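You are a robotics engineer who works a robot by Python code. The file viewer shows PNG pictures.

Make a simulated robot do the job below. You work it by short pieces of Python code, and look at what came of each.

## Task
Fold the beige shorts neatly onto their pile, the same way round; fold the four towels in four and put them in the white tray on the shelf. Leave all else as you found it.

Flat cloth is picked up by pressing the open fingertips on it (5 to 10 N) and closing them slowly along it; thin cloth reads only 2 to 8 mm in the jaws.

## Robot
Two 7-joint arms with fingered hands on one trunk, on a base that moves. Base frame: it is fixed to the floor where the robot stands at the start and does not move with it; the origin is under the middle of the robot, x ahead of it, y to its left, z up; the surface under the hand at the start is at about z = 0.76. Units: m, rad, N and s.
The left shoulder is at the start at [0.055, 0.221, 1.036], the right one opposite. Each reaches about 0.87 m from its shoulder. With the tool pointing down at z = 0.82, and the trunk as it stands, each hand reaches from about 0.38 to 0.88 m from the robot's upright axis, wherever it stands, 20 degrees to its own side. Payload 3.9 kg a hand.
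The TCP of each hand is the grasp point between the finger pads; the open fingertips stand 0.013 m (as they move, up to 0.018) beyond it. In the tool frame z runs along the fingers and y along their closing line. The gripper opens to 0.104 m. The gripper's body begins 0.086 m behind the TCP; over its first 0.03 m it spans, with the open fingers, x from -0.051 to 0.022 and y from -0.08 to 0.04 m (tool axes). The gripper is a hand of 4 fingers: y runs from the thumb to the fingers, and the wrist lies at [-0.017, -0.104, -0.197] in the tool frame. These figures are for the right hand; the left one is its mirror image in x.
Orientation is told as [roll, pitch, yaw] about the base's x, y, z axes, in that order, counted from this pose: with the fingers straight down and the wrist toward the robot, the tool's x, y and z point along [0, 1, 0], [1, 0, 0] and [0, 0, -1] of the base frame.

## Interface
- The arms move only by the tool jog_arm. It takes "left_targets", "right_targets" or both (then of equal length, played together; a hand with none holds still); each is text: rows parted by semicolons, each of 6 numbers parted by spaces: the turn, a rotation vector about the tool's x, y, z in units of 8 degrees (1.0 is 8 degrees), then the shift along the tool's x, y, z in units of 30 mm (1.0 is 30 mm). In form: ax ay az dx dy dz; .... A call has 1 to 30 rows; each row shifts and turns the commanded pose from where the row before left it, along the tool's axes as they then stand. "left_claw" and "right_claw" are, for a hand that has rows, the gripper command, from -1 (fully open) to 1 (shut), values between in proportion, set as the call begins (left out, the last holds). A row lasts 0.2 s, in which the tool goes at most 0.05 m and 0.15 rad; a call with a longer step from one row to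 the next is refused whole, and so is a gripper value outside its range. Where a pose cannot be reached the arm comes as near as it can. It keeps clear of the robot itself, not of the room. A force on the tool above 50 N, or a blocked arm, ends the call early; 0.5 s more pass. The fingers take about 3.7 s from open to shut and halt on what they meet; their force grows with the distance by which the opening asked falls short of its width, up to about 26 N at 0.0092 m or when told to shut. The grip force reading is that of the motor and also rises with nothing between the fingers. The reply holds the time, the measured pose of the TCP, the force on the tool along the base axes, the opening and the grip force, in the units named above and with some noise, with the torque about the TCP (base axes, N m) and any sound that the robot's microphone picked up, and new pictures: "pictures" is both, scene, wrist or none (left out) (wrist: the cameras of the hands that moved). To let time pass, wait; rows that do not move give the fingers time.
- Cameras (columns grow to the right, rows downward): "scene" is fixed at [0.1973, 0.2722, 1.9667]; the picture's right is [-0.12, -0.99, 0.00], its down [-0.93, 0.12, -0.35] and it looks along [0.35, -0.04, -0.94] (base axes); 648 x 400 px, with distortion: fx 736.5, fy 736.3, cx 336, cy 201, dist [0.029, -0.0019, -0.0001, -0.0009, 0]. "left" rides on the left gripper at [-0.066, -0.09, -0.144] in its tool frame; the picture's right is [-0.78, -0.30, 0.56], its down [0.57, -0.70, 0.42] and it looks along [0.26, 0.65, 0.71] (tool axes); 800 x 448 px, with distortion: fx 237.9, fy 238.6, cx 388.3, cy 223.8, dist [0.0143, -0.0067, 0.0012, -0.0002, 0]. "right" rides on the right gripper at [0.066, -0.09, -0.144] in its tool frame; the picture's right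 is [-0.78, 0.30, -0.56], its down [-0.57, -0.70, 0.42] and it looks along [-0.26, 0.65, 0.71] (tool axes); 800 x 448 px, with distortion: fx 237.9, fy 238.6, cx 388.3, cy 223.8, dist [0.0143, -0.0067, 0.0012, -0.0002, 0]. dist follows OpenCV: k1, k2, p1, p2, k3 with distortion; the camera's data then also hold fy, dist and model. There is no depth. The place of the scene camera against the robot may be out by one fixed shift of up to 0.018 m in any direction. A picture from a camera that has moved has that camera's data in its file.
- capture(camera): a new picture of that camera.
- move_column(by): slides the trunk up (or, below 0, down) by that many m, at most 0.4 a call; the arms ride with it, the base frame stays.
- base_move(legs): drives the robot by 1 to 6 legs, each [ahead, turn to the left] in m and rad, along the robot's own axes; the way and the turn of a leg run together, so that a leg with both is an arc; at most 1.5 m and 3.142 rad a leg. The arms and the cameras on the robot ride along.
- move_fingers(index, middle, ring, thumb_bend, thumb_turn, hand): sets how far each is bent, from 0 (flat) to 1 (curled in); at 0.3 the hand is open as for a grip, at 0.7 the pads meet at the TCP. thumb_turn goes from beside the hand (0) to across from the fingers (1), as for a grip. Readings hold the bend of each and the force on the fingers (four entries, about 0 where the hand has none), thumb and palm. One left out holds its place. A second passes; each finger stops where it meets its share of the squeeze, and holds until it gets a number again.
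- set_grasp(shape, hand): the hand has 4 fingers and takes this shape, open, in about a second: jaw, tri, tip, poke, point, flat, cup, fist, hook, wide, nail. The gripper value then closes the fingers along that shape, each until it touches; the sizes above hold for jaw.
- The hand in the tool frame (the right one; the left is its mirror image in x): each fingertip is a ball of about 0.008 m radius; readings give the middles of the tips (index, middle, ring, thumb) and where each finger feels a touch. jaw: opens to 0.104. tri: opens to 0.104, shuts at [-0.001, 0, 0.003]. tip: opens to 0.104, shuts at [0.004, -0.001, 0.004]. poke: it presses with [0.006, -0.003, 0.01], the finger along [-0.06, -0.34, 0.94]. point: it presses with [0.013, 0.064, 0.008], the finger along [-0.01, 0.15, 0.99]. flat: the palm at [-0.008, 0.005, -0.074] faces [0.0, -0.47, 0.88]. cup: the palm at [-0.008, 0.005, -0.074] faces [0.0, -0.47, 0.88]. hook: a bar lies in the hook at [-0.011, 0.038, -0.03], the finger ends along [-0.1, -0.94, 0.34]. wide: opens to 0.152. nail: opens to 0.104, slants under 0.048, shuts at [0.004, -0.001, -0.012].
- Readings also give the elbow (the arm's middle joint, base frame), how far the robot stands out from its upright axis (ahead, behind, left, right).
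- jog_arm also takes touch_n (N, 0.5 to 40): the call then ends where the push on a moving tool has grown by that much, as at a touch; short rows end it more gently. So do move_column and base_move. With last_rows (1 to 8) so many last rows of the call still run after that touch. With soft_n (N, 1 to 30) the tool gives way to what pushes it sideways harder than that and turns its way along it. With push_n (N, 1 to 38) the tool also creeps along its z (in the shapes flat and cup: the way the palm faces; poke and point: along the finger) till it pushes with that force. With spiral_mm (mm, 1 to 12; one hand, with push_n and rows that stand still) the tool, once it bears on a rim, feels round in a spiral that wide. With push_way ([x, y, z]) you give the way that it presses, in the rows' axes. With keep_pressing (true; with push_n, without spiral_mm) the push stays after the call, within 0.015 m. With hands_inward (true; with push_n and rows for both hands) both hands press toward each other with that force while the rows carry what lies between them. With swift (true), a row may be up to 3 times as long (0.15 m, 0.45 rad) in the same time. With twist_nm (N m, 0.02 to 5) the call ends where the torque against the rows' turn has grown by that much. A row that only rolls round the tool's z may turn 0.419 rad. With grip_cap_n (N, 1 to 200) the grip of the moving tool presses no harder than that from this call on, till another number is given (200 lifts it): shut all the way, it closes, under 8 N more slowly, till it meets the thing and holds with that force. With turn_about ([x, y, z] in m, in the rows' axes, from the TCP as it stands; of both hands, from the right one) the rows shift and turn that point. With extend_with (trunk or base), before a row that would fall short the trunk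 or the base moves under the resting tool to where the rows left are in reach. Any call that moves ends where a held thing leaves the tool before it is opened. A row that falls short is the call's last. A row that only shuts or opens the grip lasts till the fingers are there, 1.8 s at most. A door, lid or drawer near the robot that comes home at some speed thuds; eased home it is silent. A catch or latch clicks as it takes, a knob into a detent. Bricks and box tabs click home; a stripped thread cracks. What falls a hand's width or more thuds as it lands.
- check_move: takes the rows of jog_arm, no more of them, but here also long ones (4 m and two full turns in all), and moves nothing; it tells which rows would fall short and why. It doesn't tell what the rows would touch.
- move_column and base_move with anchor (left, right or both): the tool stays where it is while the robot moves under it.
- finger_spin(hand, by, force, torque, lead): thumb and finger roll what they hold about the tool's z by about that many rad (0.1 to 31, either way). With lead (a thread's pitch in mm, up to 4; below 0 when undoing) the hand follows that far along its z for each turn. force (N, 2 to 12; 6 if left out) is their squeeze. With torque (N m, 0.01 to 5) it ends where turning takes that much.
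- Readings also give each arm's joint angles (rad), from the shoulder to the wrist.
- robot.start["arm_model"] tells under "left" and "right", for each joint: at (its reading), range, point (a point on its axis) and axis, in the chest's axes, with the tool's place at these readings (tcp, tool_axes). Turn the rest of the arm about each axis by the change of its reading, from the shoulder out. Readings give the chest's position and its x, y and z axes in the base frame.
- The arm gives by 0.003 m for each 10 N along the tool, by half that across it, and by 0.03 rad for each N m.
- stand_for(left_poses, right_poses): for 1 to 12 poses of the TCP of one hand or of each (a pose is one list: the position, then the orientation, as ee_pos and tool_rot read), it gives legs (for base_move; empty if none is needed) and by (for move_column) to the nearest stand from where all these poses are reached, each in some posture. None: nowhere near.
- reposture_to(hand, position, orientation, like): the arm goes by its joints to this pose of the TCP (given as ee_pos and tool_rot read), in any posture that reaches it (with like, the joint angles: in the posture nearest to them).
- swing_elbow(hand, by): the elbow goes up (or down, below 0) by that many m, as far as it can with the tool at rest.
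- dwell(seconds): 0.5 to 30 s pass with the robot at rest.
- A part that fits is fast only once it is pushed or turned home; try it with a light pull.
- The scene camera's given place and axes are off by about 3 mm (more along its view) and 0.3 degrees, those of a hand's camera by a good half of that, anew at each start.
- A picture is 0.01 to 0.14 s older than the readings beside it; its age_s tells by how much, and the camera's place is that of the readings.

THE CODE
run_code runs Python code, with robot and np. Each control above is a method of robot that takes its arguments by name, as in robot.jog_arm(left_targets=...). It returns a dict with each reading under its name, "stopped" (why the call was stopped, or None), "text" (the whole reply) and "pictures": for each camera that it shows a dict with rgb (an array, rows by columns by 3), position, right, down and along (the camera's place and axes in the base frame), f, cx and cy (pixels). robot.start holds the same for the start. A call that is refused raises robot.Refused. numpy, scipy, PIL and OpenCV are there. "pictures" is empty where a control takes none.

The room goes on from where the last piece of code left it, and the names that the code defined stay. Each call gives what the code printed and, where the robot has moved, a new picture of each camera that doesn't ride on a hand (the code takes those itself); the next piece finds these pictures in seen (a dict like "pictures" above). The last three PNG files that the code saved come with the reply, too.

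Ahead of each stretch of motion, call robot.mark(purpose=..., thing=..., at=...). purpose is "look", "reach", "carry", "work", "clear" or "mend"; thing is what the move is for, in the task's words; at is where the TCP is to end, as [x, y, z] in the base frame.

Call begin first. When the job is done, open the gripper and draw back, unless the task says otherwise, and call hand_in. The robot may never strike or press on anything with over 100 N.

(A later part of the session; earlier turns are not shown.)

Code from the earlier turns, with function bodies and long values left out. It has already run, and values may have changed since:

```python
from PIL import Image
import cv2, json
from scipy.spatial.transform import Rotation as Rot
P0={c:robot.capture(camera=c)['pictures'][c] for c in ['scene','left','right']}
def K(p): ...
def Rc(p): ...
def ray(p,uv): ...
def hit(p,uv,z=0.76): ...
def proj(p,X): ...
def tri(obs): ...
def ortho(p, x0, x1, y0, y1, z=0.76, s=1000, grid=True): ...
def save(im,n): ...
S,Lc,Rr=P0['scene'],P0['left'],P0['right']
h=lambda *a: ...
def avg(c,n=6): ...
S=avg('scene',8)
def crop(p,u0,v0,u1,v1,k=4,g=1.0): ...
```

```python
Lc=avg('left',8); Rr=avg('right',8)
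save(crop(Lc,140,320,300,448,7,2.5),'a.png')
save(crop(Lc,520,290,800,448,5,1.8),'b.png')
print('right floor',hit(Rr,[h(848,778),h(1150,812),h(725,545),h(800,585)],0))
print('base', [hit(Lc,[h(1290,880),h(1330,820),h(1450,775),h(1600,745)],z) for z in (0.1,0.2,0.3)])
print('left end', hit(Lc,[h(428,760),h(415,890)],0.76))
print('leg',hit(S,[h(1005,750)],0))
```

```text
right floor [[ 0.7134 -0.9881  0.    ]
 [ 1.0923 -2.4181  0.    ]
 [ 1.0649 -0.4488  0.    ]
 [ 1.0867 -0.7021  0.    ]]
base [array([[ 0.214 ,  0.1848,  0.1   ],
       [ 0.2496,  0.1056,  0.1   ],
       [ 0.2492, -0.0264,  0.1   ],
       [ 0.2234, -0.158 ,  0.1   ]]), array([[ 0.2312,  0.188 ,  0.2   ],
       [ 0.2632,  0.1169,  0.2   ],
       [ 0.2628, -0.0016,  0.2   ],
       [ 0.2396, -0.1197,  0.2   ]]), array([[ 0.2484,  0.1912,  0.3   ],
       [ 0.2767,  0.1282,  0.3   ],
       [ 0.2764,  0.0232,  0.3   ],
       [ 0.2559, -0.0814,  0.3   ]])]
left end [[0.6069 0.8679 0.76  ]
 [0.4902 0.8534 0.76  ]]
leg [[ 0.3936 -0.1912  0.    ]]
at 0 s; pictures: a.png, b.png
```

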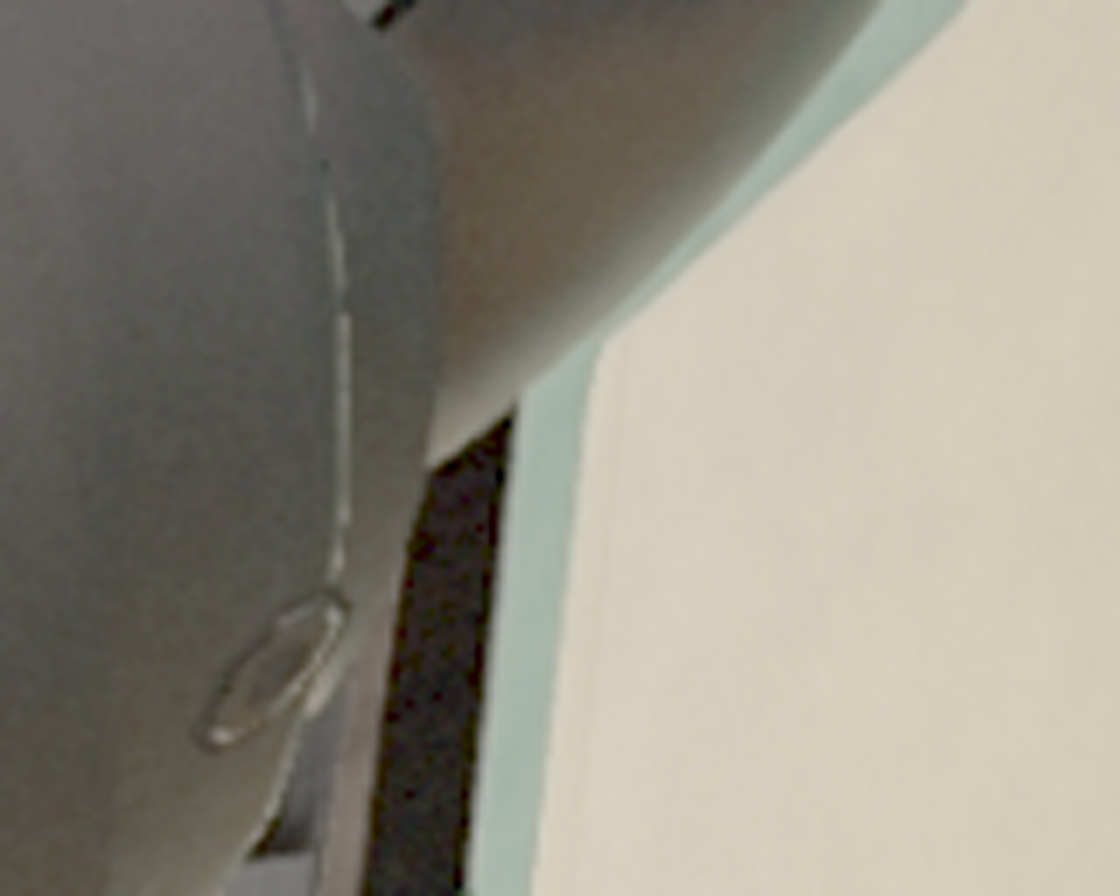

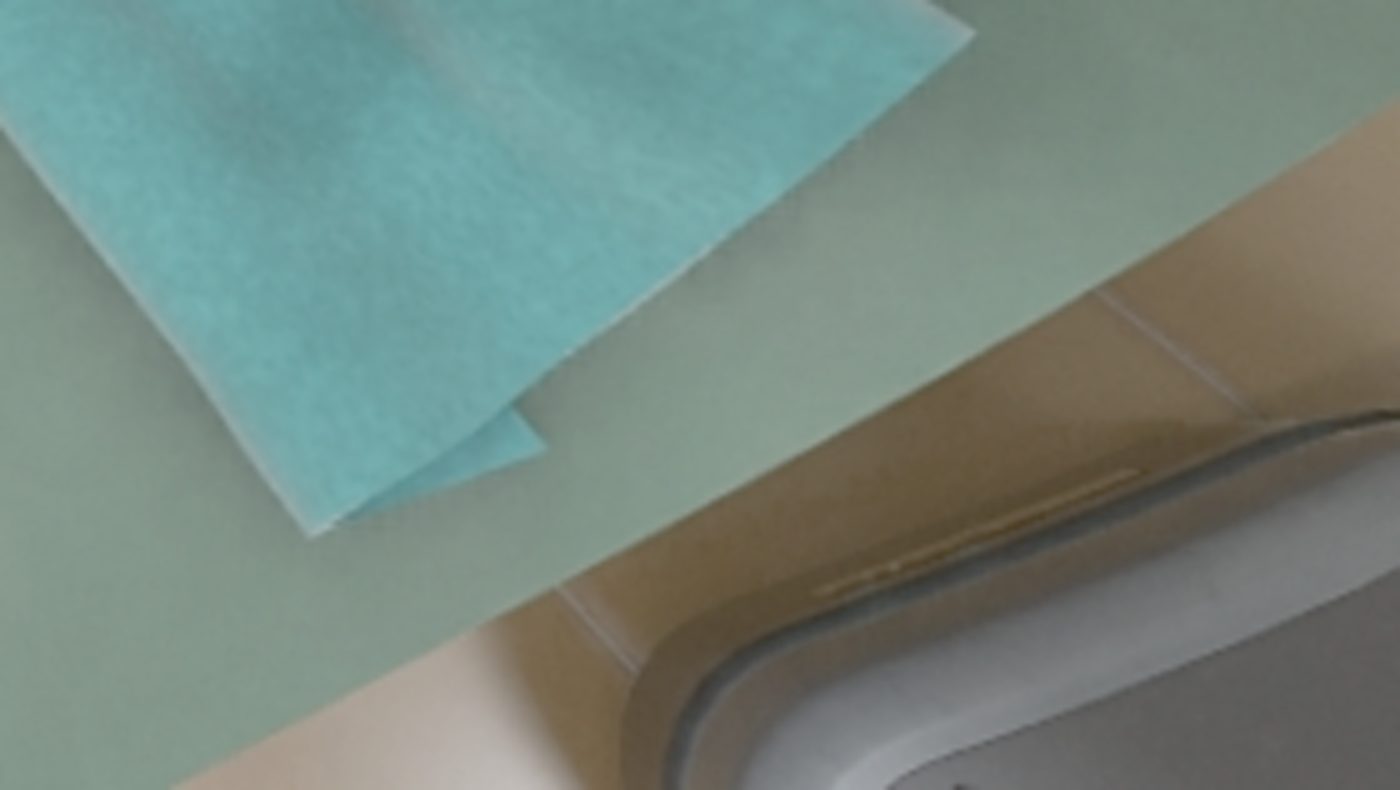

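```python
from scipy.optimize import least_squares
from scipy.spatial.transform import Slerp
R0=np.array([[0,1,0],[1,0,0],[0,0,-1.]]).T
TH=np.radians(6.2)
def Rz(a): return Rot.from_euler('z',a).as_matrix()
def W(u,v,z): return Rz(TH)@np.array([u,v,z],float)      # table frame -> base frame
def T(X): return np.asarray(X,float)@Rz(TH)                # base -> table frame
def rpy2R(r): return Rot.from_euler('xyz',r).as_matrix()@R0
def R2rpy(R): return Rot.from_matrix(R@R0.T).as_euler('xyz')
def ori(yaw=0,pitch=0,roll=0):
    # degrees, table frame. pitch>0: fingers point forward; roll about the closing line
    return Rz(TH+np.radians(yaw))@Rot.from_euler('x',roll,degrees=True).as_matrix()@Rot.from_euler('y',-pitch,degrees=True).as_matrix()@R0
ST=dict(robot.start)
def upd(r):
    for k,v in r.items():
        if k not in('pictures',): ST[k]=v
    return r
def pose(hd): return np.array(ST[hd+'_ee_pos']),rpy2R(ST[hd+'_tool_rot'])
AM=robot.start['arm_model']
def fk(hd,q,full=False):
    m=AM[hd];R=np.eye(3);t=np.zeros(3);pts=[]
    for i in range(7):
        a=np.array(m['axis'][i]);a/=np.linalg.norm(a);p=np.array(m['point'][i])
        pts.append(R@p+t)
        Ri=Rot.from_rotvec(a*(q[i]-m['at'][i])).as_matrix()
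        t=R@(p-Ri@p)+t;R=R@Ri
    P=R@np.array(m['tcp'])+t;RR=R@np.array(m['tool_axes']).T
    return (P,RR,np.array(pts)) if full else (P,RR)
def chest(): return np.array(ST['chest position']),np.array(ST['chest axes']).T
def ik(hd,P,R,q0=None,ch=None,w=0.01):
    c,C=ch if ch is not None else chest()
    Pc=C.T@(P-c);Rc_=C.T@R
    q0=np.array(ST[hd+'_joint angles'] if q0 is None else q0,float)
    rg=np.array(AM[hd]['range']);lo,hi=rg[:,0]+0.03,rg[:,1]-0.03
    def f(q):
        p,r=fk(hd,q);return np.r_[(p-Pc)*5,Rot.from_matrix(r@Rc_.T).as_rotvec(),w*(q-q0)]
    s=least_squares(f,np.clip(q0,lo+1e-3,hi-1e-3),bounds=(lo,hi))
    e=f(s.x);pts=fk(hd,s.x,True)[2]@C.T+c
    return s.x,np.linalg.norm(e[:3])/5,np.linalg.norm(e[3:6]),pts
def spline(p0,R0_,wps,n=None,step=0.04,ang=0.12,smooth=True):
    # dense path through waypoints [(p,R)], returns function of s in 0..1 and the needed rows
    ps=np.array([p0]+[w[0] for w in wps]);Rs=Rot.from_matrix([R0_]+[w[1] for w in wps])
    seg=[max(np.linalg.norm(ps[i+1]-ps[i])/step,(Rs[i].inv()*Rs[i+1]).magnitude()/ang,1e-3) for i in range(len(wps))]
    return ps,Rs,np.array(seg)
def plan(paths,step=0.04,ang=0.12,starts=None,smooth=True):
    # paths: {hand:[(p,R),...]} same number of waypoints; both hands pass their waypoints together
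    from scipy.interpolate import PchipInterpolator
    D={hd:spline(*(starts[hd] if starts and hd in starts else pose(hd)),w,step=step,ang=ang) for hd,w in paths.items()}
    seg=np.max([d[2] for d in D.values()],0);t=np.r_[0,np.cumsum(seg)]
    n=max(1,int(np.ceil(t[-1]-1e-6)))
    while True:
        ts=np.linspace(0,t[-1],n+1);out={};ok=True
        for hd,(ps,Rs,_) in D.items():
            pp=PchipInterpolator(t,ps)(ts) if smooth and len(t)>2 else np.array([np.interp(ts,t,ps[:,k]) for k in range(3)]).T
            rr=Slerp(t,Rs)(np.clip(ts,0,t[-1])).as_matrix();out[hd]=list(zip(pp,rr))
            if np.linalg.norm(np.diff(pp,axis=0),axis=1).max()>min(0.049,step*1.35): ok=False
        if ok: return out
        n+=1
def rows(seq):
    L=[]
    for (p,R),(p2,R2) in zip(seq[:-1],seq[1:]):
        a=Rot.from_matrix(R.T@R2).as_rotvec()/np.radians(8);d=R.T@(p2-p)/0.03
        L.append(' '.join(f'{x:.4f}' for x in np.r_[a,d]))
    return L
def brief(hands=('left','right')):
    for hd in hands:
        p,R=pose(hd);e=Rot.from_matrix(Rz(-TH)@R@R0.T).as_euler('xyz',degrees=True)
        print(hd,'T',T(p),'rpy',e.round(1),'F',ST[hd+'_wrist_force'],'w',ST[hd+'_gripper_width'],'gf',ST[hd+'_gripper_force'],'elb',T(ST[hd+'_elbow']).round(2))
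    print('t',ST['time'],'stopped',ST['stopped'],'chest',T(ST['chest position']))
def check(paths,**k):
    o=plan(paths,**k);a={hd+'_targets':';'.join(rows(s)[:30]) for hd,s in o.items()}
    r=robot.check_move(**a);print(len(next(iter(o.values())))-1,'rows:',r['text']);return r
def go(paths,claw=None,step=0.04,ang=0.12,hold=0,starts=None,smooth=True,quiet=False,**kw):
    o=plan(paths,step,ang,starts,smooth);RW={hd:rows(s)+['0 0 0 0 0 0']*hold for hd,s in o.items()}
    n=len(next(iter(RW.values())))
    for i in range(0,n,30):
        a={hd+'_targets':';'.join(x[i:i+30]) for hd,x in RW.items()}
        if claw and i==0: a.update({hd+'_claw':float(c) for hd,c in claw.items()})
        r=upd(robot.jog_arm(**a,**kw))
        if r['stopped']: break
    if not quiet: brief(list(paths))
    for hd,s in o.items():
        e=np.linalg.norm(pose(hd)[0]-s[-1][0])
        if e>0.006 and not kw: print('!!',hd,'short by',round(e,4))
    return r
CAM={'left':(np.array([-0.066,-0.09,-0.144]),),'right':(np.array([0.066,-0.09,-0.144]),)}
CR={};CP={}
for hd in('left','right'):
    p,R=pose(hd);CR[hd]=Rc(P0[hd])@R;CP[hd]=R.T@(P0[hd]['position']-p)
def vcam(hd,p,R):
    c=dict(P0[hd]);M=CR[hd]@R.T;c['right'],c['down'],c['along']=M;c['position']=p+R@CP[hd];return c
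pile=[W(0.74,0.5,1.13),W(0.74,0.78,1.13),W(1.0,0.5,1.13),W(1.0,0.78,1.13),W(0.345,0.8,0.76),W(0.2,1.2,0.8)]
for (u,v,z,yaw,pit) in [(0.55,0.60,1.30,60,20),(0.55,0.62,1.30,60,30),(0.58,0.62,1.33,55,35),(0.56,0.66,1.33,70,30)]:
    P=W(u,v,z);R=ori(yaw,pit);q,e,ea,pts=ik('left',P,R);c=vcam('left',P,R)
    print((u,v,z,yaw,pit),q.round(2),round(e,4),round(ea,3),T(c['position']),proj(c,pile).round().tolist())
```

```text
(0.55, 0.6, 1.3, 60, 20) [-0.52  2.31  0.95  1.    1.21 -1.53  0.86] 0.0001 0.0 [0.5396 0.451  1.4039] [[707.0, 244.0], [465.0, 209.0], [781.0, 63.0], [535.0, 117.0], [439.0, 443.0], [337.0, 371.0]]
(0.55, 0.62, 1.3, 60, 30) [-0.52  2.15  0.99  1.21  0.97 -1.46  0.93] 0.0 0.0 [0.5316 0.4572 1.379 ] [[798.0, 271.0], [490.0, 233.0], [841.0, 79.0], [566.0, 142.0], [460.0, 517.0], [347.0, 410.0]]
(0.58, 0.62, 1.33, 55, 35) [-0.53  2.24  0.95  1.08  1.02 -1.29  0.88] 0.0 0.0 [0.5439 0.4542 1.3956] [[793.0, 329.0], [488.0, 275.0], [815.0, 133.0], [555.0, 185.0], [467.0, 607.0], [338.0, 470.0]]
(0.56, 0.66, 1.33, 70, 30) [-0.67  2.49  0.78  0.65  1.23 -1.33  0.88] 0.0002 0.001 [0.5702 0.4964 1.409 ] [[-10000.0, -10000.0], [541.0, 248.0], [-10000.0, -10000.0], [654.0, 137.0], [475.0, 517.0], [371.0, 388.0]]
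at 0 s; pictures: none, as the robot has not moved
```

```python
P=W(0.55,0.60,1.31);R=ori(52,18)
print(proj(vcam('left',P,R),pile).round().tolist())
wp=[(W(0.51,0.36,1.10),ori(15,8)),(P,R)]
r=check({'left':wp})
```

```text
[[661.0, 230.0], [447.0, 217.0], [696.0, 78.0], [500.0, 130.0], [441.0, 456.0], [326.0, 398.0]]
14 rows: every row is in reach
left fingertips at the last pose, as now bent (base frame): [[0.522, 0.698, 1.325], [0.503, 0.711, 1.325], [0.482, 0.723, 1.328], [0.452, 0.608, 1.29]]
at 0 s; pictures: scene
```

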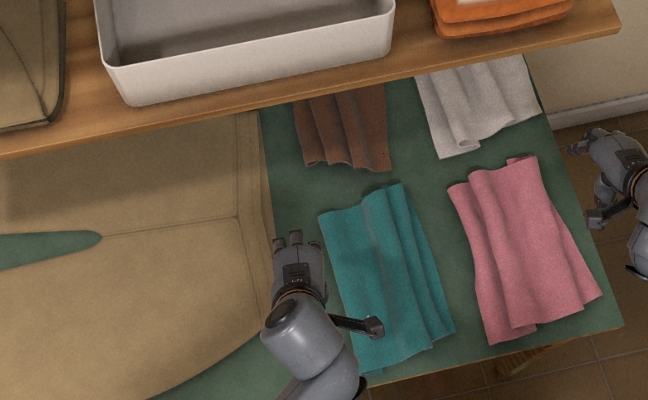

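```python
P=W(0.55,0.61,1.31);R=ori(58,18)
wp=[(W(0.51,0.36,1.10),ori(17,8)),(P,R)]
robot.mark(purpose='look',thing='pile of beige shorts',at=P.tolist())
r=go({'left':wp})
L1=avg('left',8);S1=avg('scene',8)
save(crop(L1,0,0,800,448,2,1.2),'a.png')
save(crop(L1,420,40,780,300,4,1.4),'b.png')
print(ST['left_joint angles'])
```

```text
left T [0.5494 0.61   1.3093] rpy [ -0.  -17.7  57.8] F [0.2, -0.4, -0.1] w 0.1038 gf 0.1 elb [0.21 0.4  1.22]
t 3.3 stopped None chest [ 0.0002 -0.0001  1.0304]
[-0.7, 2.37, 1.203, 0.784, 1.173, -1.541, 0.703]
at 3 s; pictures: scene, a.png, b.png
```

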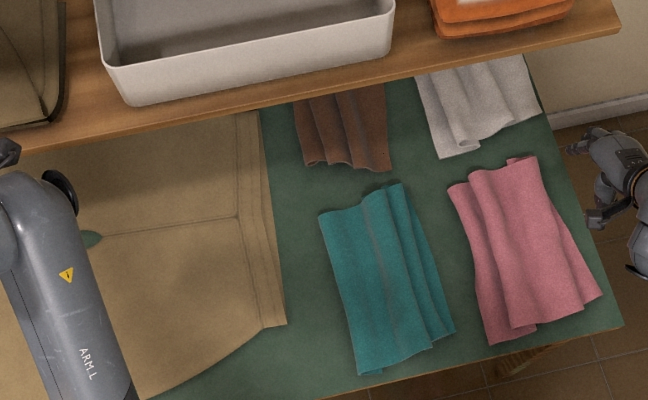

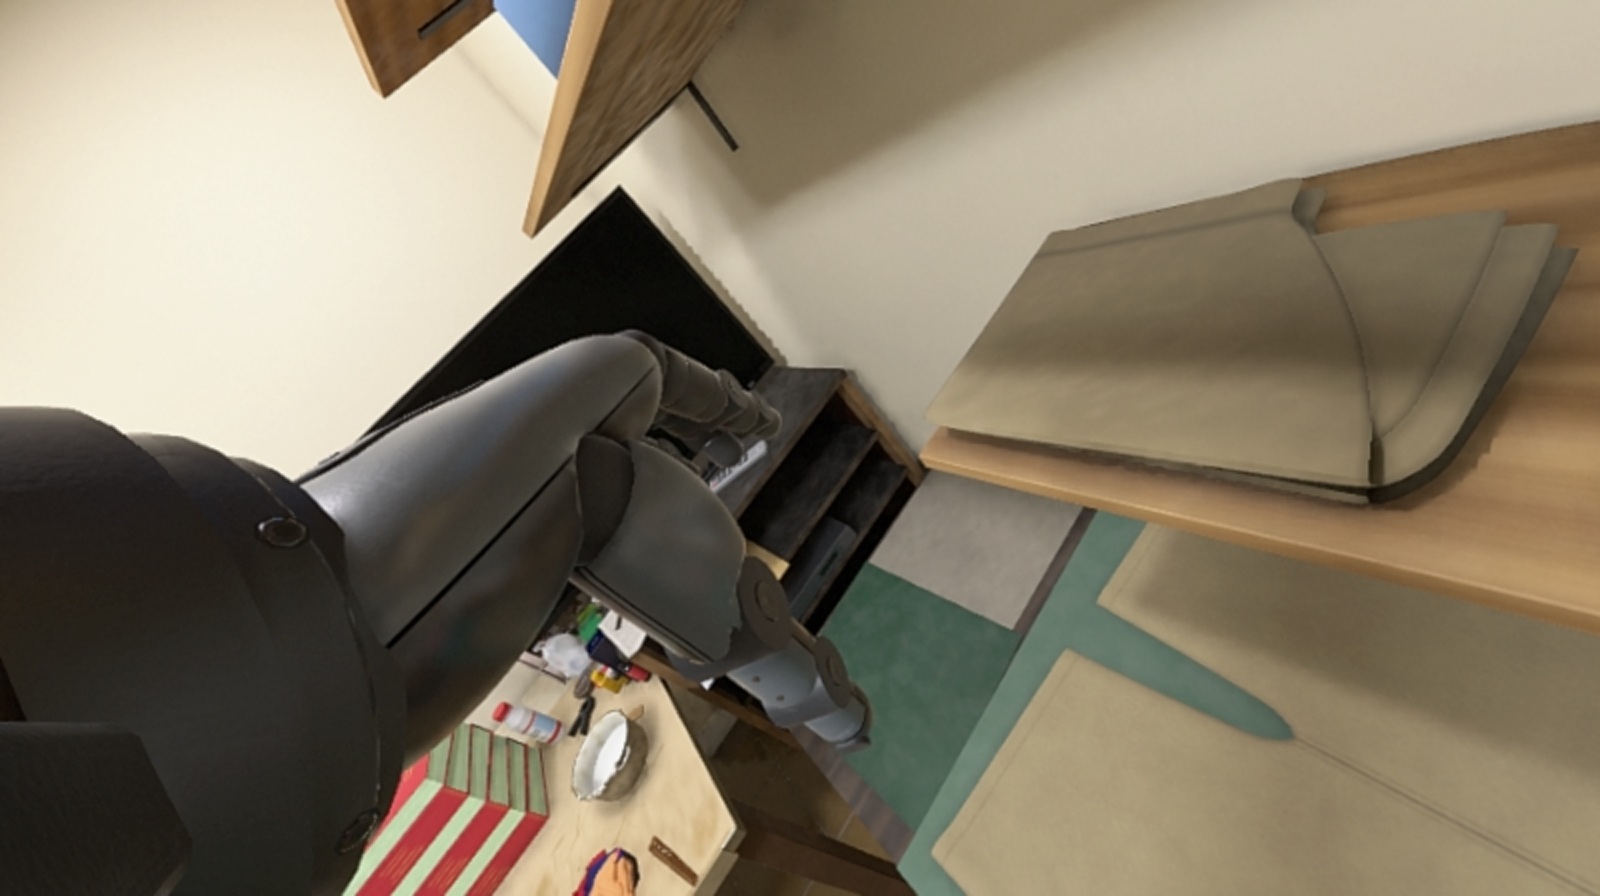

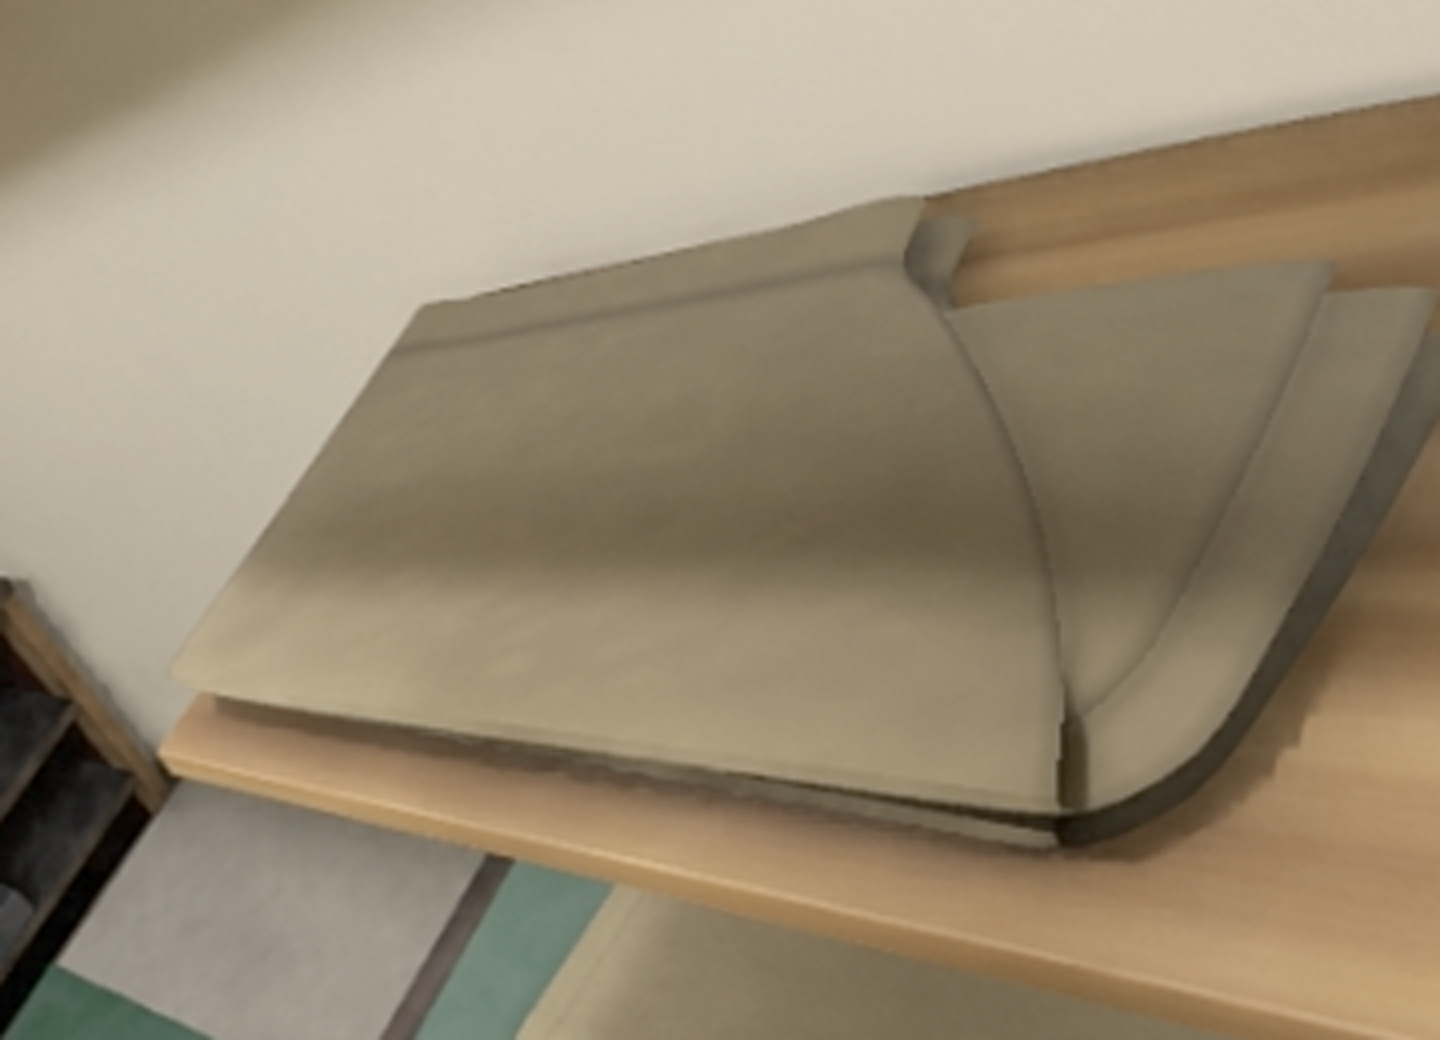

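```python
def orth(p,u0,u1,v0,v1,z=0.76,s=1000,grid=0.1,g=1.0):
    us=u1-np.arange(int((u1-u0)*s))/s; vs=v1-np.arange(int((v1-v0)*s))/s
    U,V=np.meshgrid(us,vs,indexing='ij')
    X=np.c_[U.ravel(),V.ravel(),np.full(U.size,z)]@Rz(TH).T
    uv=proj(p,X).reshape(*U.shape,2).astype(np.float32)
    im=cv2.remap(np.ascontiguousarray(p['rgb']),uv[...,0],uv[...,1],cv2.INTER_CUBIC)
    if g!=1: im=((im/255.)**(1/g)*255).astype(np.uint8)
    if grid:
        ov=im.copy()
        for x in np.arange(np.ceil(u0/grid)*grid,u1,grid):
            r=int(round((u1-x)*s)); cv2.line(ov,(0,r),(im.shape[1],r),(255,255,0),1)
        for y in np.arange(np.ceil(v0/grid)*grid,v1,grid):
            c=int(round((v1-y)*s)); cv2.line(ov,(c,0),(c,im.shape[0]),(255,255,0),1)
        im=cv2.addWeighted(ov,.3,im,.7,0)
        for x in np.arange(np.ceil(u0/grid)*grid,u1,grid): cv2.putText(im,f'{x:.2f}',(2,int((u1-x)*s)-2),0,0.45,(255,255,0),1)
        for y in np.arange(np.ceil(v0/grid)*grid,v1,grid): cv2.putText(im,f'{y:.2f}',(int((v1-y)*s)+2,12),0,0.45,(255,255,0),1)
    return im
def tH(p,uv,z=0.76): return T(hit(p,uv,z))
save(orth(L1,0.65,1.1,0.4,0.9,1.12,2200,0.05,1.2),'a.png')
save(orth(L1,0.0,1.1,0.3,1.5,0.76,900,0.1,1.2),'b.png')
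save(orth(S1,0.3,1.0,-0.3,0.8,0.76,1200,0.1,1.2),'c.png')
# upper shelf: front edge assumed at u=0.705
for px in [h(532,237),h(523,230),h(610,0),h(690,84)]:
    d=T(ray(L1,px)[0]);o=T(L1['position']);print(px,[ (o+d*(u-o[0])/d[0]).round(3) for u in (0.705,0.75,0.8,1.023)])
print(tri([(L1,h(1292,737)),(S,h(204,473))]))
print(T(tri([(L1,h(1372,503)),(S,(50.5,122))])[0]),tri([(L1,h(1372,503)),(S,(50.5,122))])[1])
```

```text
[266.  118.5] [array([0.705, 1.242, 1.489]), array([0.75 , 1.448, 1.508]), array([0.8  , 1.678, 1.528]), array([1.023, 2.7  , 1.621])]
[261.5 115. ] [array([0.705, 1.25 , 1.503]), array([0.75 , 1.458, 1.525]), array([0.8  , 1.689, 1.55 ]), array([1.023, 2.722, 1.66 ])]
[305.   0.] [array([0.705, 0.734, 1.49 ]), array([0.75 , 0.806, 1.509]), array([0.8  , 0.885, 1.53 ]), array([1.023, 1.238, 1.624])]
[345.  42.] [array([0.705, 0.721, 1.443]), array([0.75 , 0.789, 1.449]), array([0.8  , 0.864, 1.456]), array([1.023, 1.2  , 1.487])]
(array([0.6645, 0.6447, 0.6751]), [0.0019059272723648936, 0.0019059272723653223])
[0.7328 0.5089 1.1128] [0.004807474352868613, 0.0048074743528686474]
at 3 s; pictures: a.png, b.png, c.png
```

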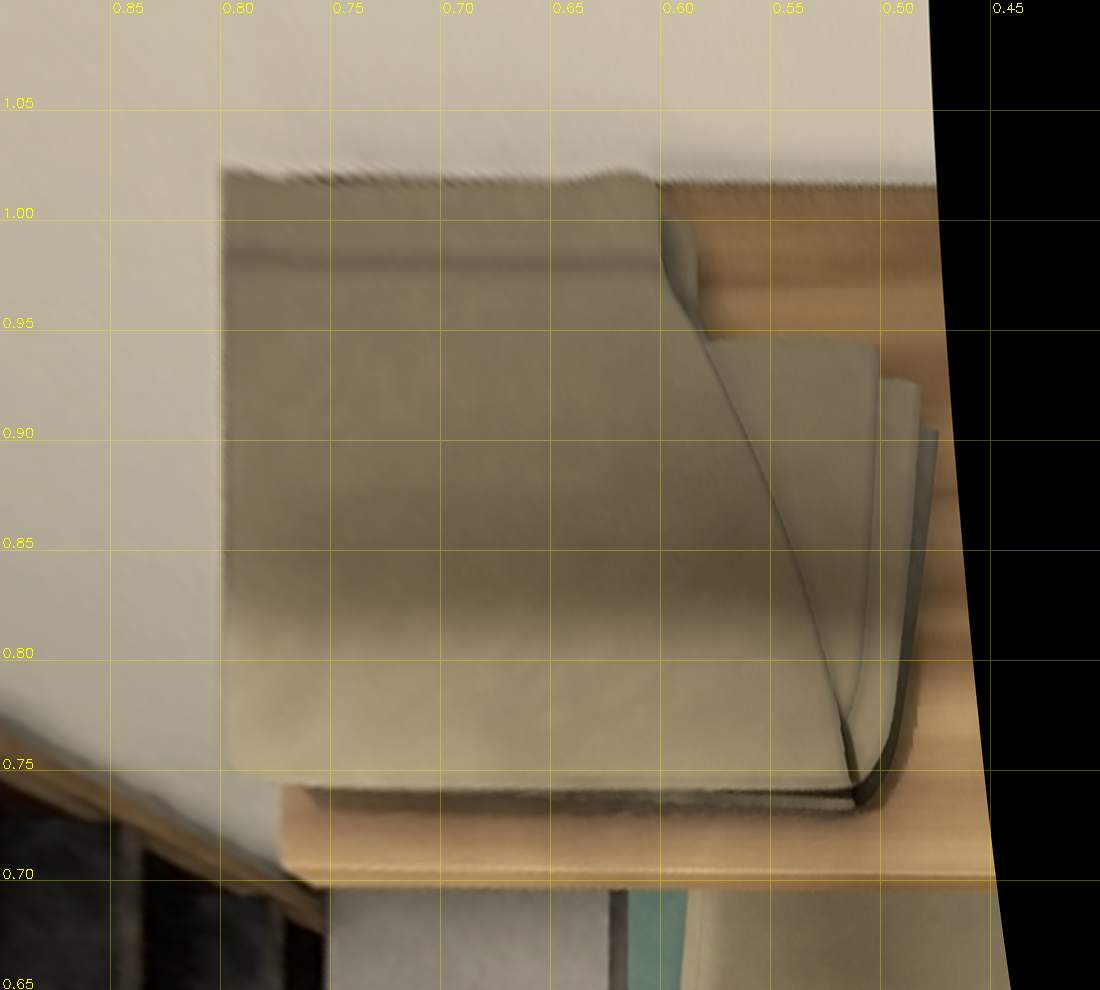

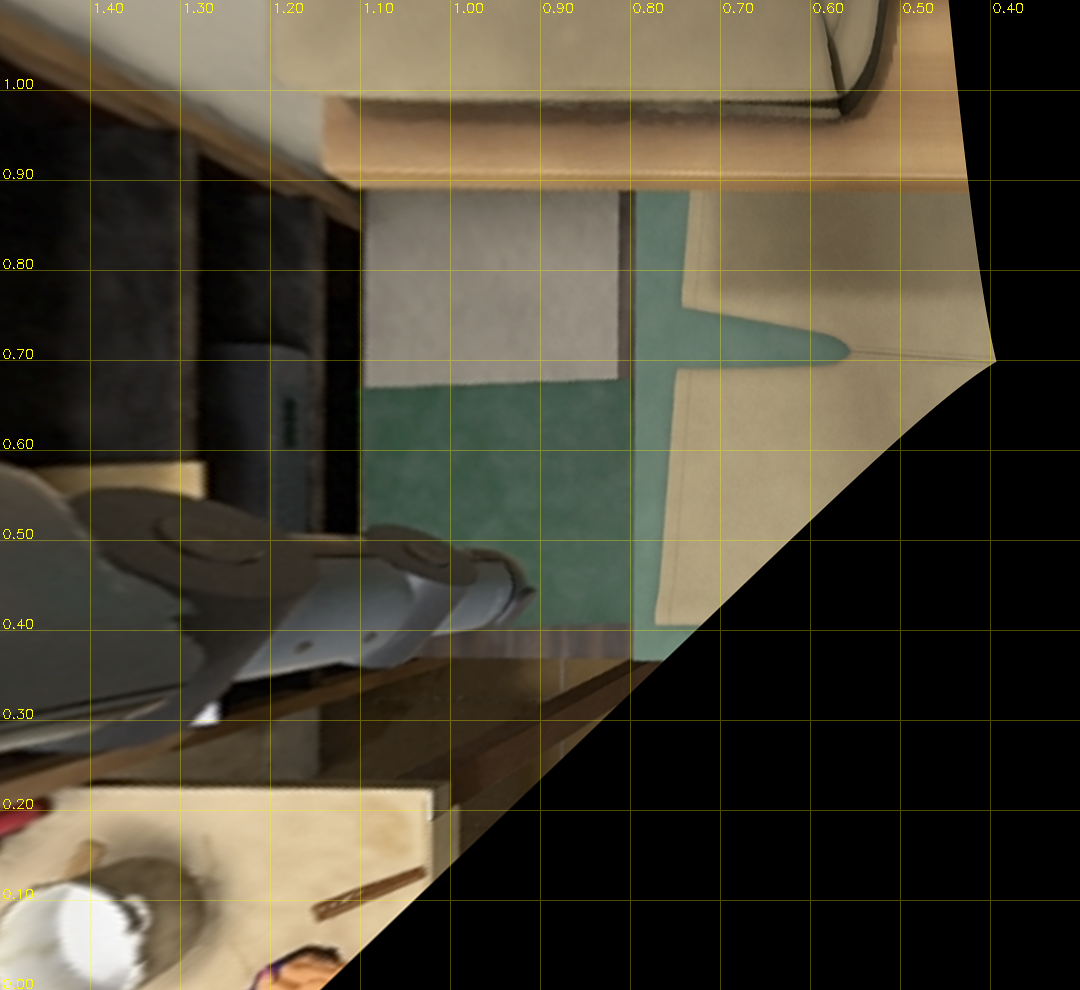

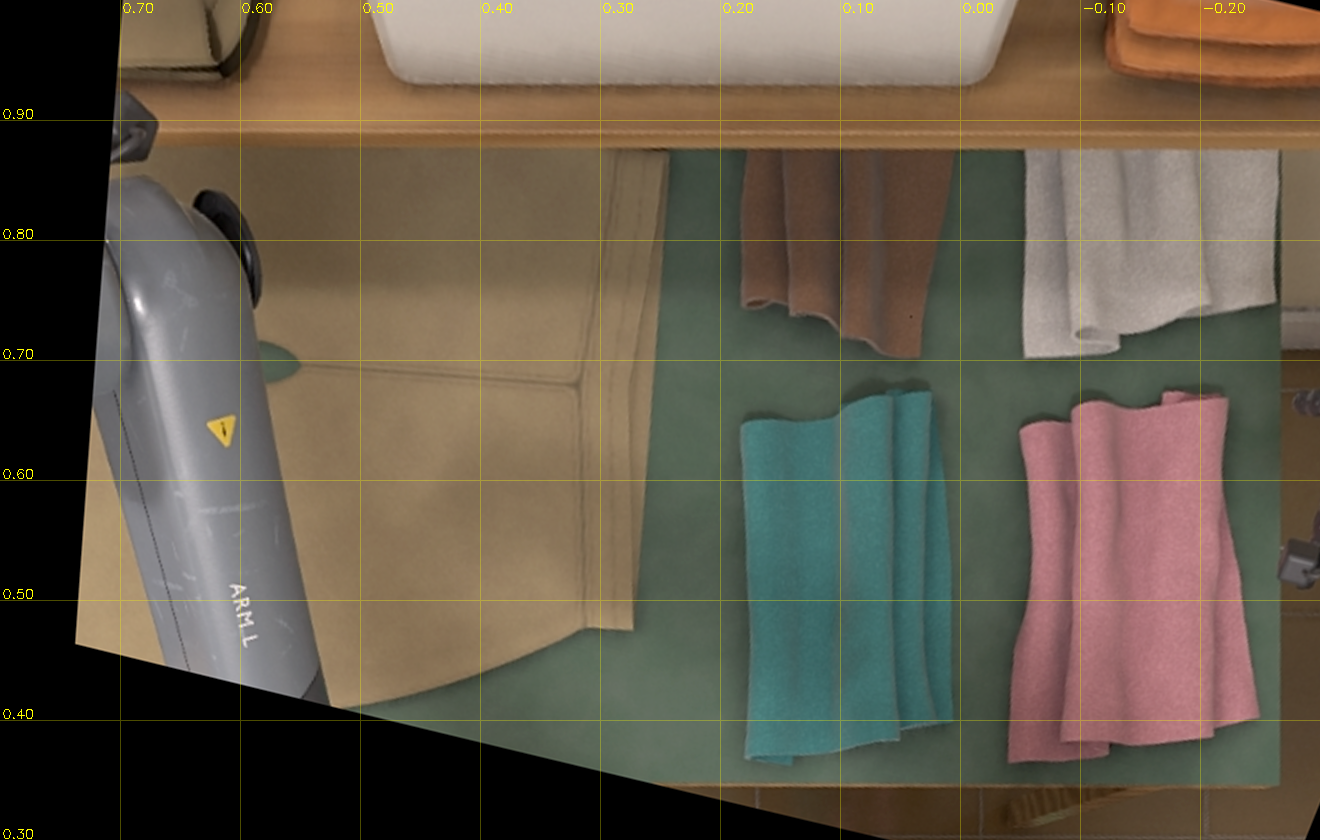

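```python
L0=Lc
S1c=dict(S1)
# common features on the table plane
feat={'white':[(S,h(880,318)),(L0,h(1045,194)),(Rr,h(524,338))],
'brown':[(S,h(783,341)),(L0,h(956,268)),(Rr,h(402,265))],
'teal':[(S,h(911,664)),(L0,h(1459,502))],
'waist':[(S1,(287,325)),(L0,h(875,680))],
'crotch':[(S,h(204,473)),(L1,h(1294,737)),(L0,h(566,620))],
'whiteR':[(S,h(1084,224)),(Rr,h(755,428))]}
for k,o in feat.items(): print(k,[tH(p,uv,0.763).round(3)[:2].tolist() for p,uv in o])
print('L1 cam',T(L1['position']))
print('hem',tH(L1,[h(932,851),h(1067,649),h(1097,601),h(1147,522)],0.763))
print('far waist',tH(L0,h(717,339),0.763))
print('table corner',tH(L1,h(897,864)))
for z in (1.09,1.096,1.105): print(z,'shelf',tH(L1,[h(921,458),h(1600,617),h(1600,121),h(1310,180)],z).round(3).tolist(), tH(S,[h(1243,52),h(0,308)],z).round(3).tolist())
for px in [h(200,390),h(322,432)]:
    d=T(ray(L0,px)[0]);o=T(L0['position']);print('bracket',(o+d*(1.05-o[0])/d[0]).round(3))
for px in [h(690,84),h(737,150)]:
    d=T(ray(L1,px)[0]);o=T(L1['position']);print('upper bracket',(o+d*(1.05-o[0])/d[0]).round(3))
for px in [h(532,237),h(610,0)]:
    d=T(ray(L1,px)[0]);o=T(L1['position']);print('upper front',(o+d*(0.716-o[0])/d[0]).round(3))
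save(crop(L0,0,100,200,240,7,2.0),'a.png')
```

```text
white [[0.7, -0.054], [0.719, -0.049], [0.709, -0.049]]
brown [[0.699, 0.036], [0.723, 0.038], [0.711, 0.039]]
teal [[0.398, 0.008], [0.417, 0.013]]
waist [[0.472, 0.273], [0.492, 0.281]]
crotch [[0.695, 0.549], [0.709, 0.555], [0.716, 0.554]]
whiteR [[0.747, -0.261], [0.754, -0.252]]
L1 cam [0.5357 0.466  1.4187]
hem [[0.41   0.7694 0.763 ]
 [0.6887 0.7444 0.763 ]
 [0.7604 0.74   0.763 ]
 [0.8856 0.732  0.763 ]]
far waist [0.9054 0.2534 0.763 ]
table corner [0.3703 0.7968 0.76  ]
1.09 shelf [[0.721, 0.797, 1.09], [0.718, 0.445, 1.09], [1.062, 0.475, 1.09], [1.059, 0.609, 1.09]] [[0.707, -0.273, 1.09], [0.71, 0.581, 1.09]]
1.096 shelf [[0.718, 0.791, 1.096], [0.715, 0.446, 1.096], [1.053, 0.475, 1.096], [1.05, 0.607, 1.096]] [[0.703, -0.269, 1.096], [0.706, 0.579, 1.096]]
1.105 shelf [[0.713, 0.782, 1.105], [0.71, 0.446, 1.105], [1.038, 0.474, 1.105], [1.035, 0.603, 1.105]] [[0.698, -0.264, 1.105], [0.701, 0.575, 1.105]]
bracket [1.05  0.712 1.084]
bracket [1.05  0.708 0.975]
upper bracket [1.05  1.24  1.491]
upper bracket [1.05  1.241 1.382]
upper front [0.716 1.293 1.494]
upper front [0.716 0.752 1.495]
at 3 s; pictures: a.png
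```

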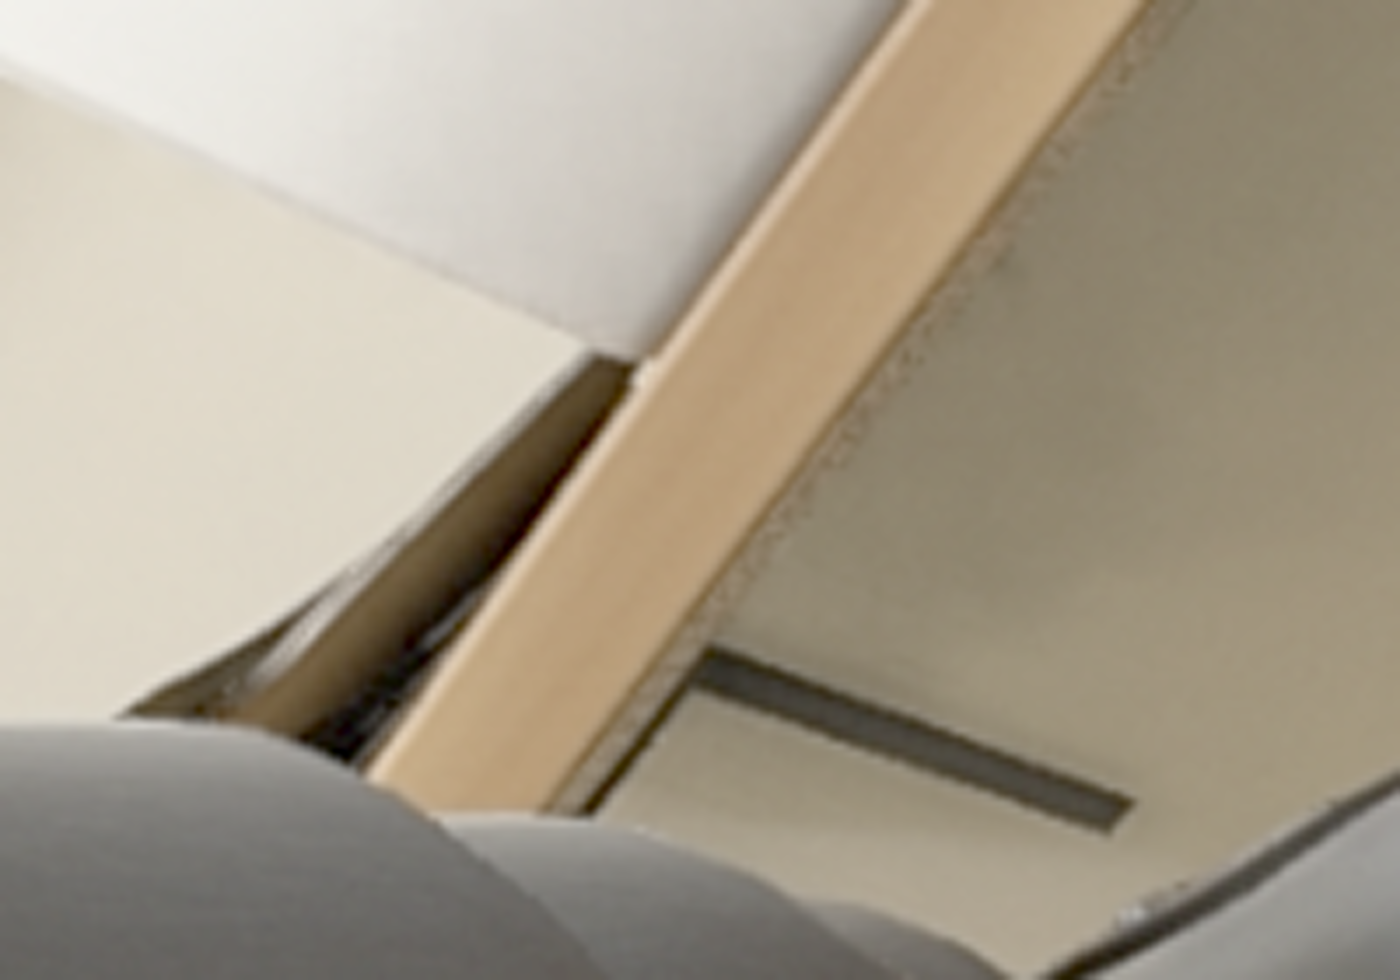

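```python
SOFF=W(0.016,0.005,0)
def scene(n=6):
    p=avg('scene',n);p['position']=np.array(p['position'])+SOFF;return p
for px in [(85,150.3),(17.1,202.1),(45,186)]:
    d=T(ray(L0,px)[0]);o=T(L0['position']);print('pile top front',(o+d*(0.74-o[0])/d[0]).round(3))
rng=np.random.default_rng(0)
def chs(u,v,hd,z): return W(u,v,z),Rz(TH+np.radians(hd))
def best(hd,P,R,ch,seeds=None):
    out=[]
    for q0 in (seeds or [[0.3,0.9,0,1.6,1.0,-1.0,0.8],[0,1.5,0.5,1.8,1.2,-1.2,1.0],[0.9,0.6,-0.4,1.4,0.6,-0.8,0.6]]):
        q,e,ea,pts=ik(hd,P,R,q0,ch)
        out.append((e+0.2*ea,q,pts))
    return min(out,key=lambda x:round(x[0],3))
tests={'pinch1':[('left',(0.722,0.715,0.775),(-3,0)),('right',(0.697,0.29,0.775),(-3,0))],
'hang':[('left',(0.42,0.715,1.10),(0,0)),('right',(0.42,0.29,1.10),(0,0))],
'pinch2':[('left',(0.67,0.54,0.775),(-90,0)),('right',(0.45,0.54,0.775),(-90,0))],
'top':[('left',(0.99,0.76,1.41),(0,72)),('right',(0.99,0.54,1.41),(0,72))],
'end':[('left',(0.75,0.76,1.15),(0,60)),('right',(0.75,0.54,1.15),(0,60))]}
for name,stands in [('pinch1',[(0.05,0.55,0,1.03),(0.05,0.55,0,1.2),(0.1,0.55,0,1.2)]),('hang',[(0.05,0.55,0,1.03),(0.05,0.55,0,1.2),(0.1,0.55,0,1.2)]),
   ('pinch2',[(0.05,0.55,0,1.2),(0.05,0.55,-20,1.2),(0.1,0.55,0,1.2),(0.1,0.55,0,1.3),(0.1,0.55,-20,1.3),(0.1,0.62,-20,1.25)]),('top',[(0.05,0.55,0,1.3),(0.1,0.55,0,1.3),(0.1,0.55,8,1.3),(0.1,0.55,8,1.2)]),('end',[(0.1,0.55,8,1.3),(0.1,0.55,8,1.2)])]:
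    for s in stands:
        for hd,p,o in tests[name]:
            e,q,pts=best(hd,W(*p),ori(*o),chs(*s))
            print(name,s,hd,round(e,3),q.round(2),'elb',T(pts[3]).round(2),'wr',T(pts[5]).round(2))
```

```text
pile top front [0.74  0.406 1.11 ]
pile top front [0.74  0.502 1.129]
pile top front [0.74  0.468 1.119]
pinch1 (0.05, 0.55, 0, 1.03) left 0.0 [ 0.7   0.66 -0.61  1.68  0.54 -1.35  0.73] elb [0.33 0.91 0.87] wr [0.62 0.74 0.97]
pinch1 (0.05, 0.55, 0, 1.03) right 0.0 [ 0.55  0.84 -0.49  1.8   0.6  -1.33  0.73] elb [0.29 0.14 0.88] wr [0.59 0.28 0.97]
pinch1 (0.05, 0.55, 0, 1.2) left 0.0 [ 0.54  0.49 -0.69  1.37  0.31 -0.99  0.7 ] elb [0.3  0.87 0.99] wr [0.62 0.74 0.97]
pinch1 (0.05, 0.55, 0, 1.2) right 0.0 [ 0.4   0.64 -0.58  1.5   0.35 -0.98  0.7 ] elb [0.26 0.18 0.99] wr [0.59 0.28 0.97]
pinch1 (0.1, 0.55, 0, 1.2) left 0.0 [ 0.4   0.55 -0.69  1.59  0.25 -1.05  0.76] elb [0.31 0.9  0.98] wr [0.62 0.74 0.97]
pinch1 (0.1, 0.55, 0, 1.2) right 0.0 [ 0.24  0.7  -0.56  1.7   0.29 -1.02  0.76] elb [0.26 0.16 0.98] wr [0.59 0.28 0.97]
hang (0.05, 0.55, 0, 1.03) left 0.007 [ 1.22  1.38 -0.12  2.48  1.81 -1.98  1.36] elb [0.28 1.02 1.1 ] wr [0.32 0.73 1.3 ]
hang (0.05, 0.55, 0, 1.03) right 0.0 [ 0.56  1.48  0.51  2.45  1.8  -1.94  1.04] elb [0.2  0.05 1.05] wr [0.32 0.27 1.3 ]
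hang (0.05, 0.55, 0, 1.2) left 0.108 [ 0.81  1.11 -0.31  2.48  1.4  -1.98  1.25] elb [0.3  1.   1.15] wr [0.42 0.73 1.33]
hang (0.05, 0.55, 0, 1.2) right 0.077 [-1.12  1.76  1.44  2.48  1.68 -1.24  0.88] elb [0.1  0.05 1.29] wr [0.39 0.25 1.33]
hang (0.1, 0.55, 0, 1.2) left 0.124 [ 0.1   2.54  0.56  2.48  2.31 -1.03  1.08] elb [0.18 0.92 1.45] wr [0.43 0.7  1.35]
hang (0.1, 0.55, 0, 1.2) right 0.118 [-1.12  1.68  1.52  2.48  1.87 -1.34  0.78] elb [0.13 0.05 1.29] wr [0.43 0.23 1.34]
pinch2 (0.05, 0.55, 0, 1.2) left 0.0 [ 0.84  0.2  -0.62  0.97  1.21 -1.22 -1.08] elb [0.37 0.78 1.03] wr [0.69 0.64 0.97]
pinch2 (0.05, 0.55, 0, 1.2) right 0.019 [-0.04 -0.37 -0.71  1.44 -0.85 -1.98  2.11] elb [0.13 0.45 0.94] wr [0.42 0.63 0.97]
pinch2 (0.05, 0.55, -20, 1.2) left 0.0 [ 0.45  0.67 -0.46  1.48  1.28 -1.18 -0.88] elb [0.39 0.83 1.  ] wr [0.69 0.64 0.97]
pinch2 (0.05, 0.55, -20, 1.2) right 0.007 [ 1.09 -0.1  -1.6   1.38  0.96 -1.98  2.97] elb [0.3  0.33 1.06] wr [0.44 0.64 0.97]
pinch2 (0.1, 0.55, 0, 1.2) left 0.0 [ 0.69  0.34 -0.72  1.32  1.19 -1.2  -0.9 ] elb [0.39 0.82 1.  ] wr [0.69 0.64 0.97]
pinch2 (0.1, 0.55, 0, 1.2) right 0.014 [-0.24 -0.37 -0.81  1.54 -0.96 -1.98  2.11] elb [0.13 0.45 0.94] wr [0.42 0.64 0.97]
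pinch2 (0.1, 0.55, 0, 1.3) left 0.0 [ 0.69  0.16 -0.69  0.92  1.18 -1.07 -1.17] elb [0.38 0.77 1.09] wr [0.69 0.64 0.97]
pinch2 (0.1, 0.55, 0, 1.3) right 0.0 [ 0.03 -0.16 -0.94  1.3  -0.45 -1.98  2.48] elb [0.2  0.4  1.02] wr [0.43 0.64 0.97]
pinch2 (0.1, 0.55, -20, 1.3) left 0.0 [ 0.33  0.61 -0.57  1.42  1.23 -0.99 -0.97] elb [0.41 0.83 1.08] wr [0.69 0.64 0.97]
pinch2 (0.1, 0.55, -20, 1.3) right 0.0 [ 0.28 -0.29 -1.29  1.04 -0.17 -1.93  2.54] elb [0.2  0.4  1.04] wr [0.43 0.64 0.97]
pinch2 (0.1, 0.62, -20, 1.25) left 0.0 [ 0.45  0.58 -0.66  1.49  1.15 -1.01 -0.74] elb [0.43 0.88 1.04] wr [0.69 0.64 0.97]
pinch2 (0.1, 0.62, -20, 1.25) right 0.0 [ 0.05 -0.21 -1.05  1.36 -0.57 -1.98  2.19] elb [0.14 0.46 0.97] wr [0.43 0.64 0.97]
top (0.05, 0.55, 0, 1.3) left 0.0 [ 1.51  0.13  0.6   0.46  0.18  0.   -0.5 ] elb [0.43 0.73 1.32] wr [0.77 0.78 1.37]
top (0.05, 0.55, 0, 1.3) right 0.026 [ 1.76  0.18 -2.54  0.22  0.22 -0.44  2.61] elb [0.42 0.39 1.34] wr [0.75 0.51 1.37]
top (0.1, 0.55, 0, 1.3) left 0.0 [ 1.2   0.05  0.33  0.93 -0.33 -0.18  0.2 ] elb [0.46 0.73 1.22] wr [0.77 0.78 1.37]
top (0.1, 0.55, 0, 1.3) right 0.0 [ 1.49  0.31 -1.04  0.58 -0.75 -0.58  1.99] elb [0.48 0.35 1.3 ] wr [0.77 0.52 1.37]
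top (0.1, 0.55, 8, 1.3) left 0.0 [ 1.44 -0.12  0.59  0.68 -0.15 -0.07 -0.23] elb [0.44 0.72 1.28] wr [0.77 0.78 1.37]
top (0.1, 0.55, 8, 1.3) right 0.0 [ 1.27  0.49 -0.75  0.88 -0.77 -0.64  1.7 ] elb [0.5  0.33 1.26] wr [0.77 0.52 1.37]
top (0.1, 0.55, 8, 1.2) left 0.001 [ 1.77 -0.01  0.95  0.39 -0.39 -0.07 -0.26] elb [0.44 0.73 1.27] wr [0.77 0.78 1.37]
top (0.1, 0.55, 8, 1.2) right 0.0 [ 1.46  0.45 -0.69  0.76 -0.58 -0.59  1.47] elb [0.51 0.36 1.22] wr [0.77 0.52 1.37]
end (0.1, 0.55, 8, 1.3) left 0.0 [ 0.14 -0.08 -0.23  1.86 -0.41 -0.34  0.32] elb [0.21 0.76 1.02] wr [0.53 0.78 1.16]
end (0.1, 0.55, 8, 1.3) right 0.0 [ 0.44  0.58 -0.81  1.85 -0.93 -1.1   1.51] elb [0.36 0.23 1.08] wr [0.53 0.52 1.16]
end (0.1, 0.55, 8, 1.2) left 0.0 [ 0.38  0.36 -0.38  1.97 -0.43 -0.67  0.81] elb [0.27 0.88 0.96] wr [0.53 0.78 1.16]
end (0.1, 0.55, 8, 1.2) right 0.0 [ 0.56  0.55 -0.71  1.99 -0.71 -1.18  1.23] elb [0.4  0.25 1.  ] wr [0.53 0.52 1.16]
at 3 s; pictures: none, as the robot has not moved
```

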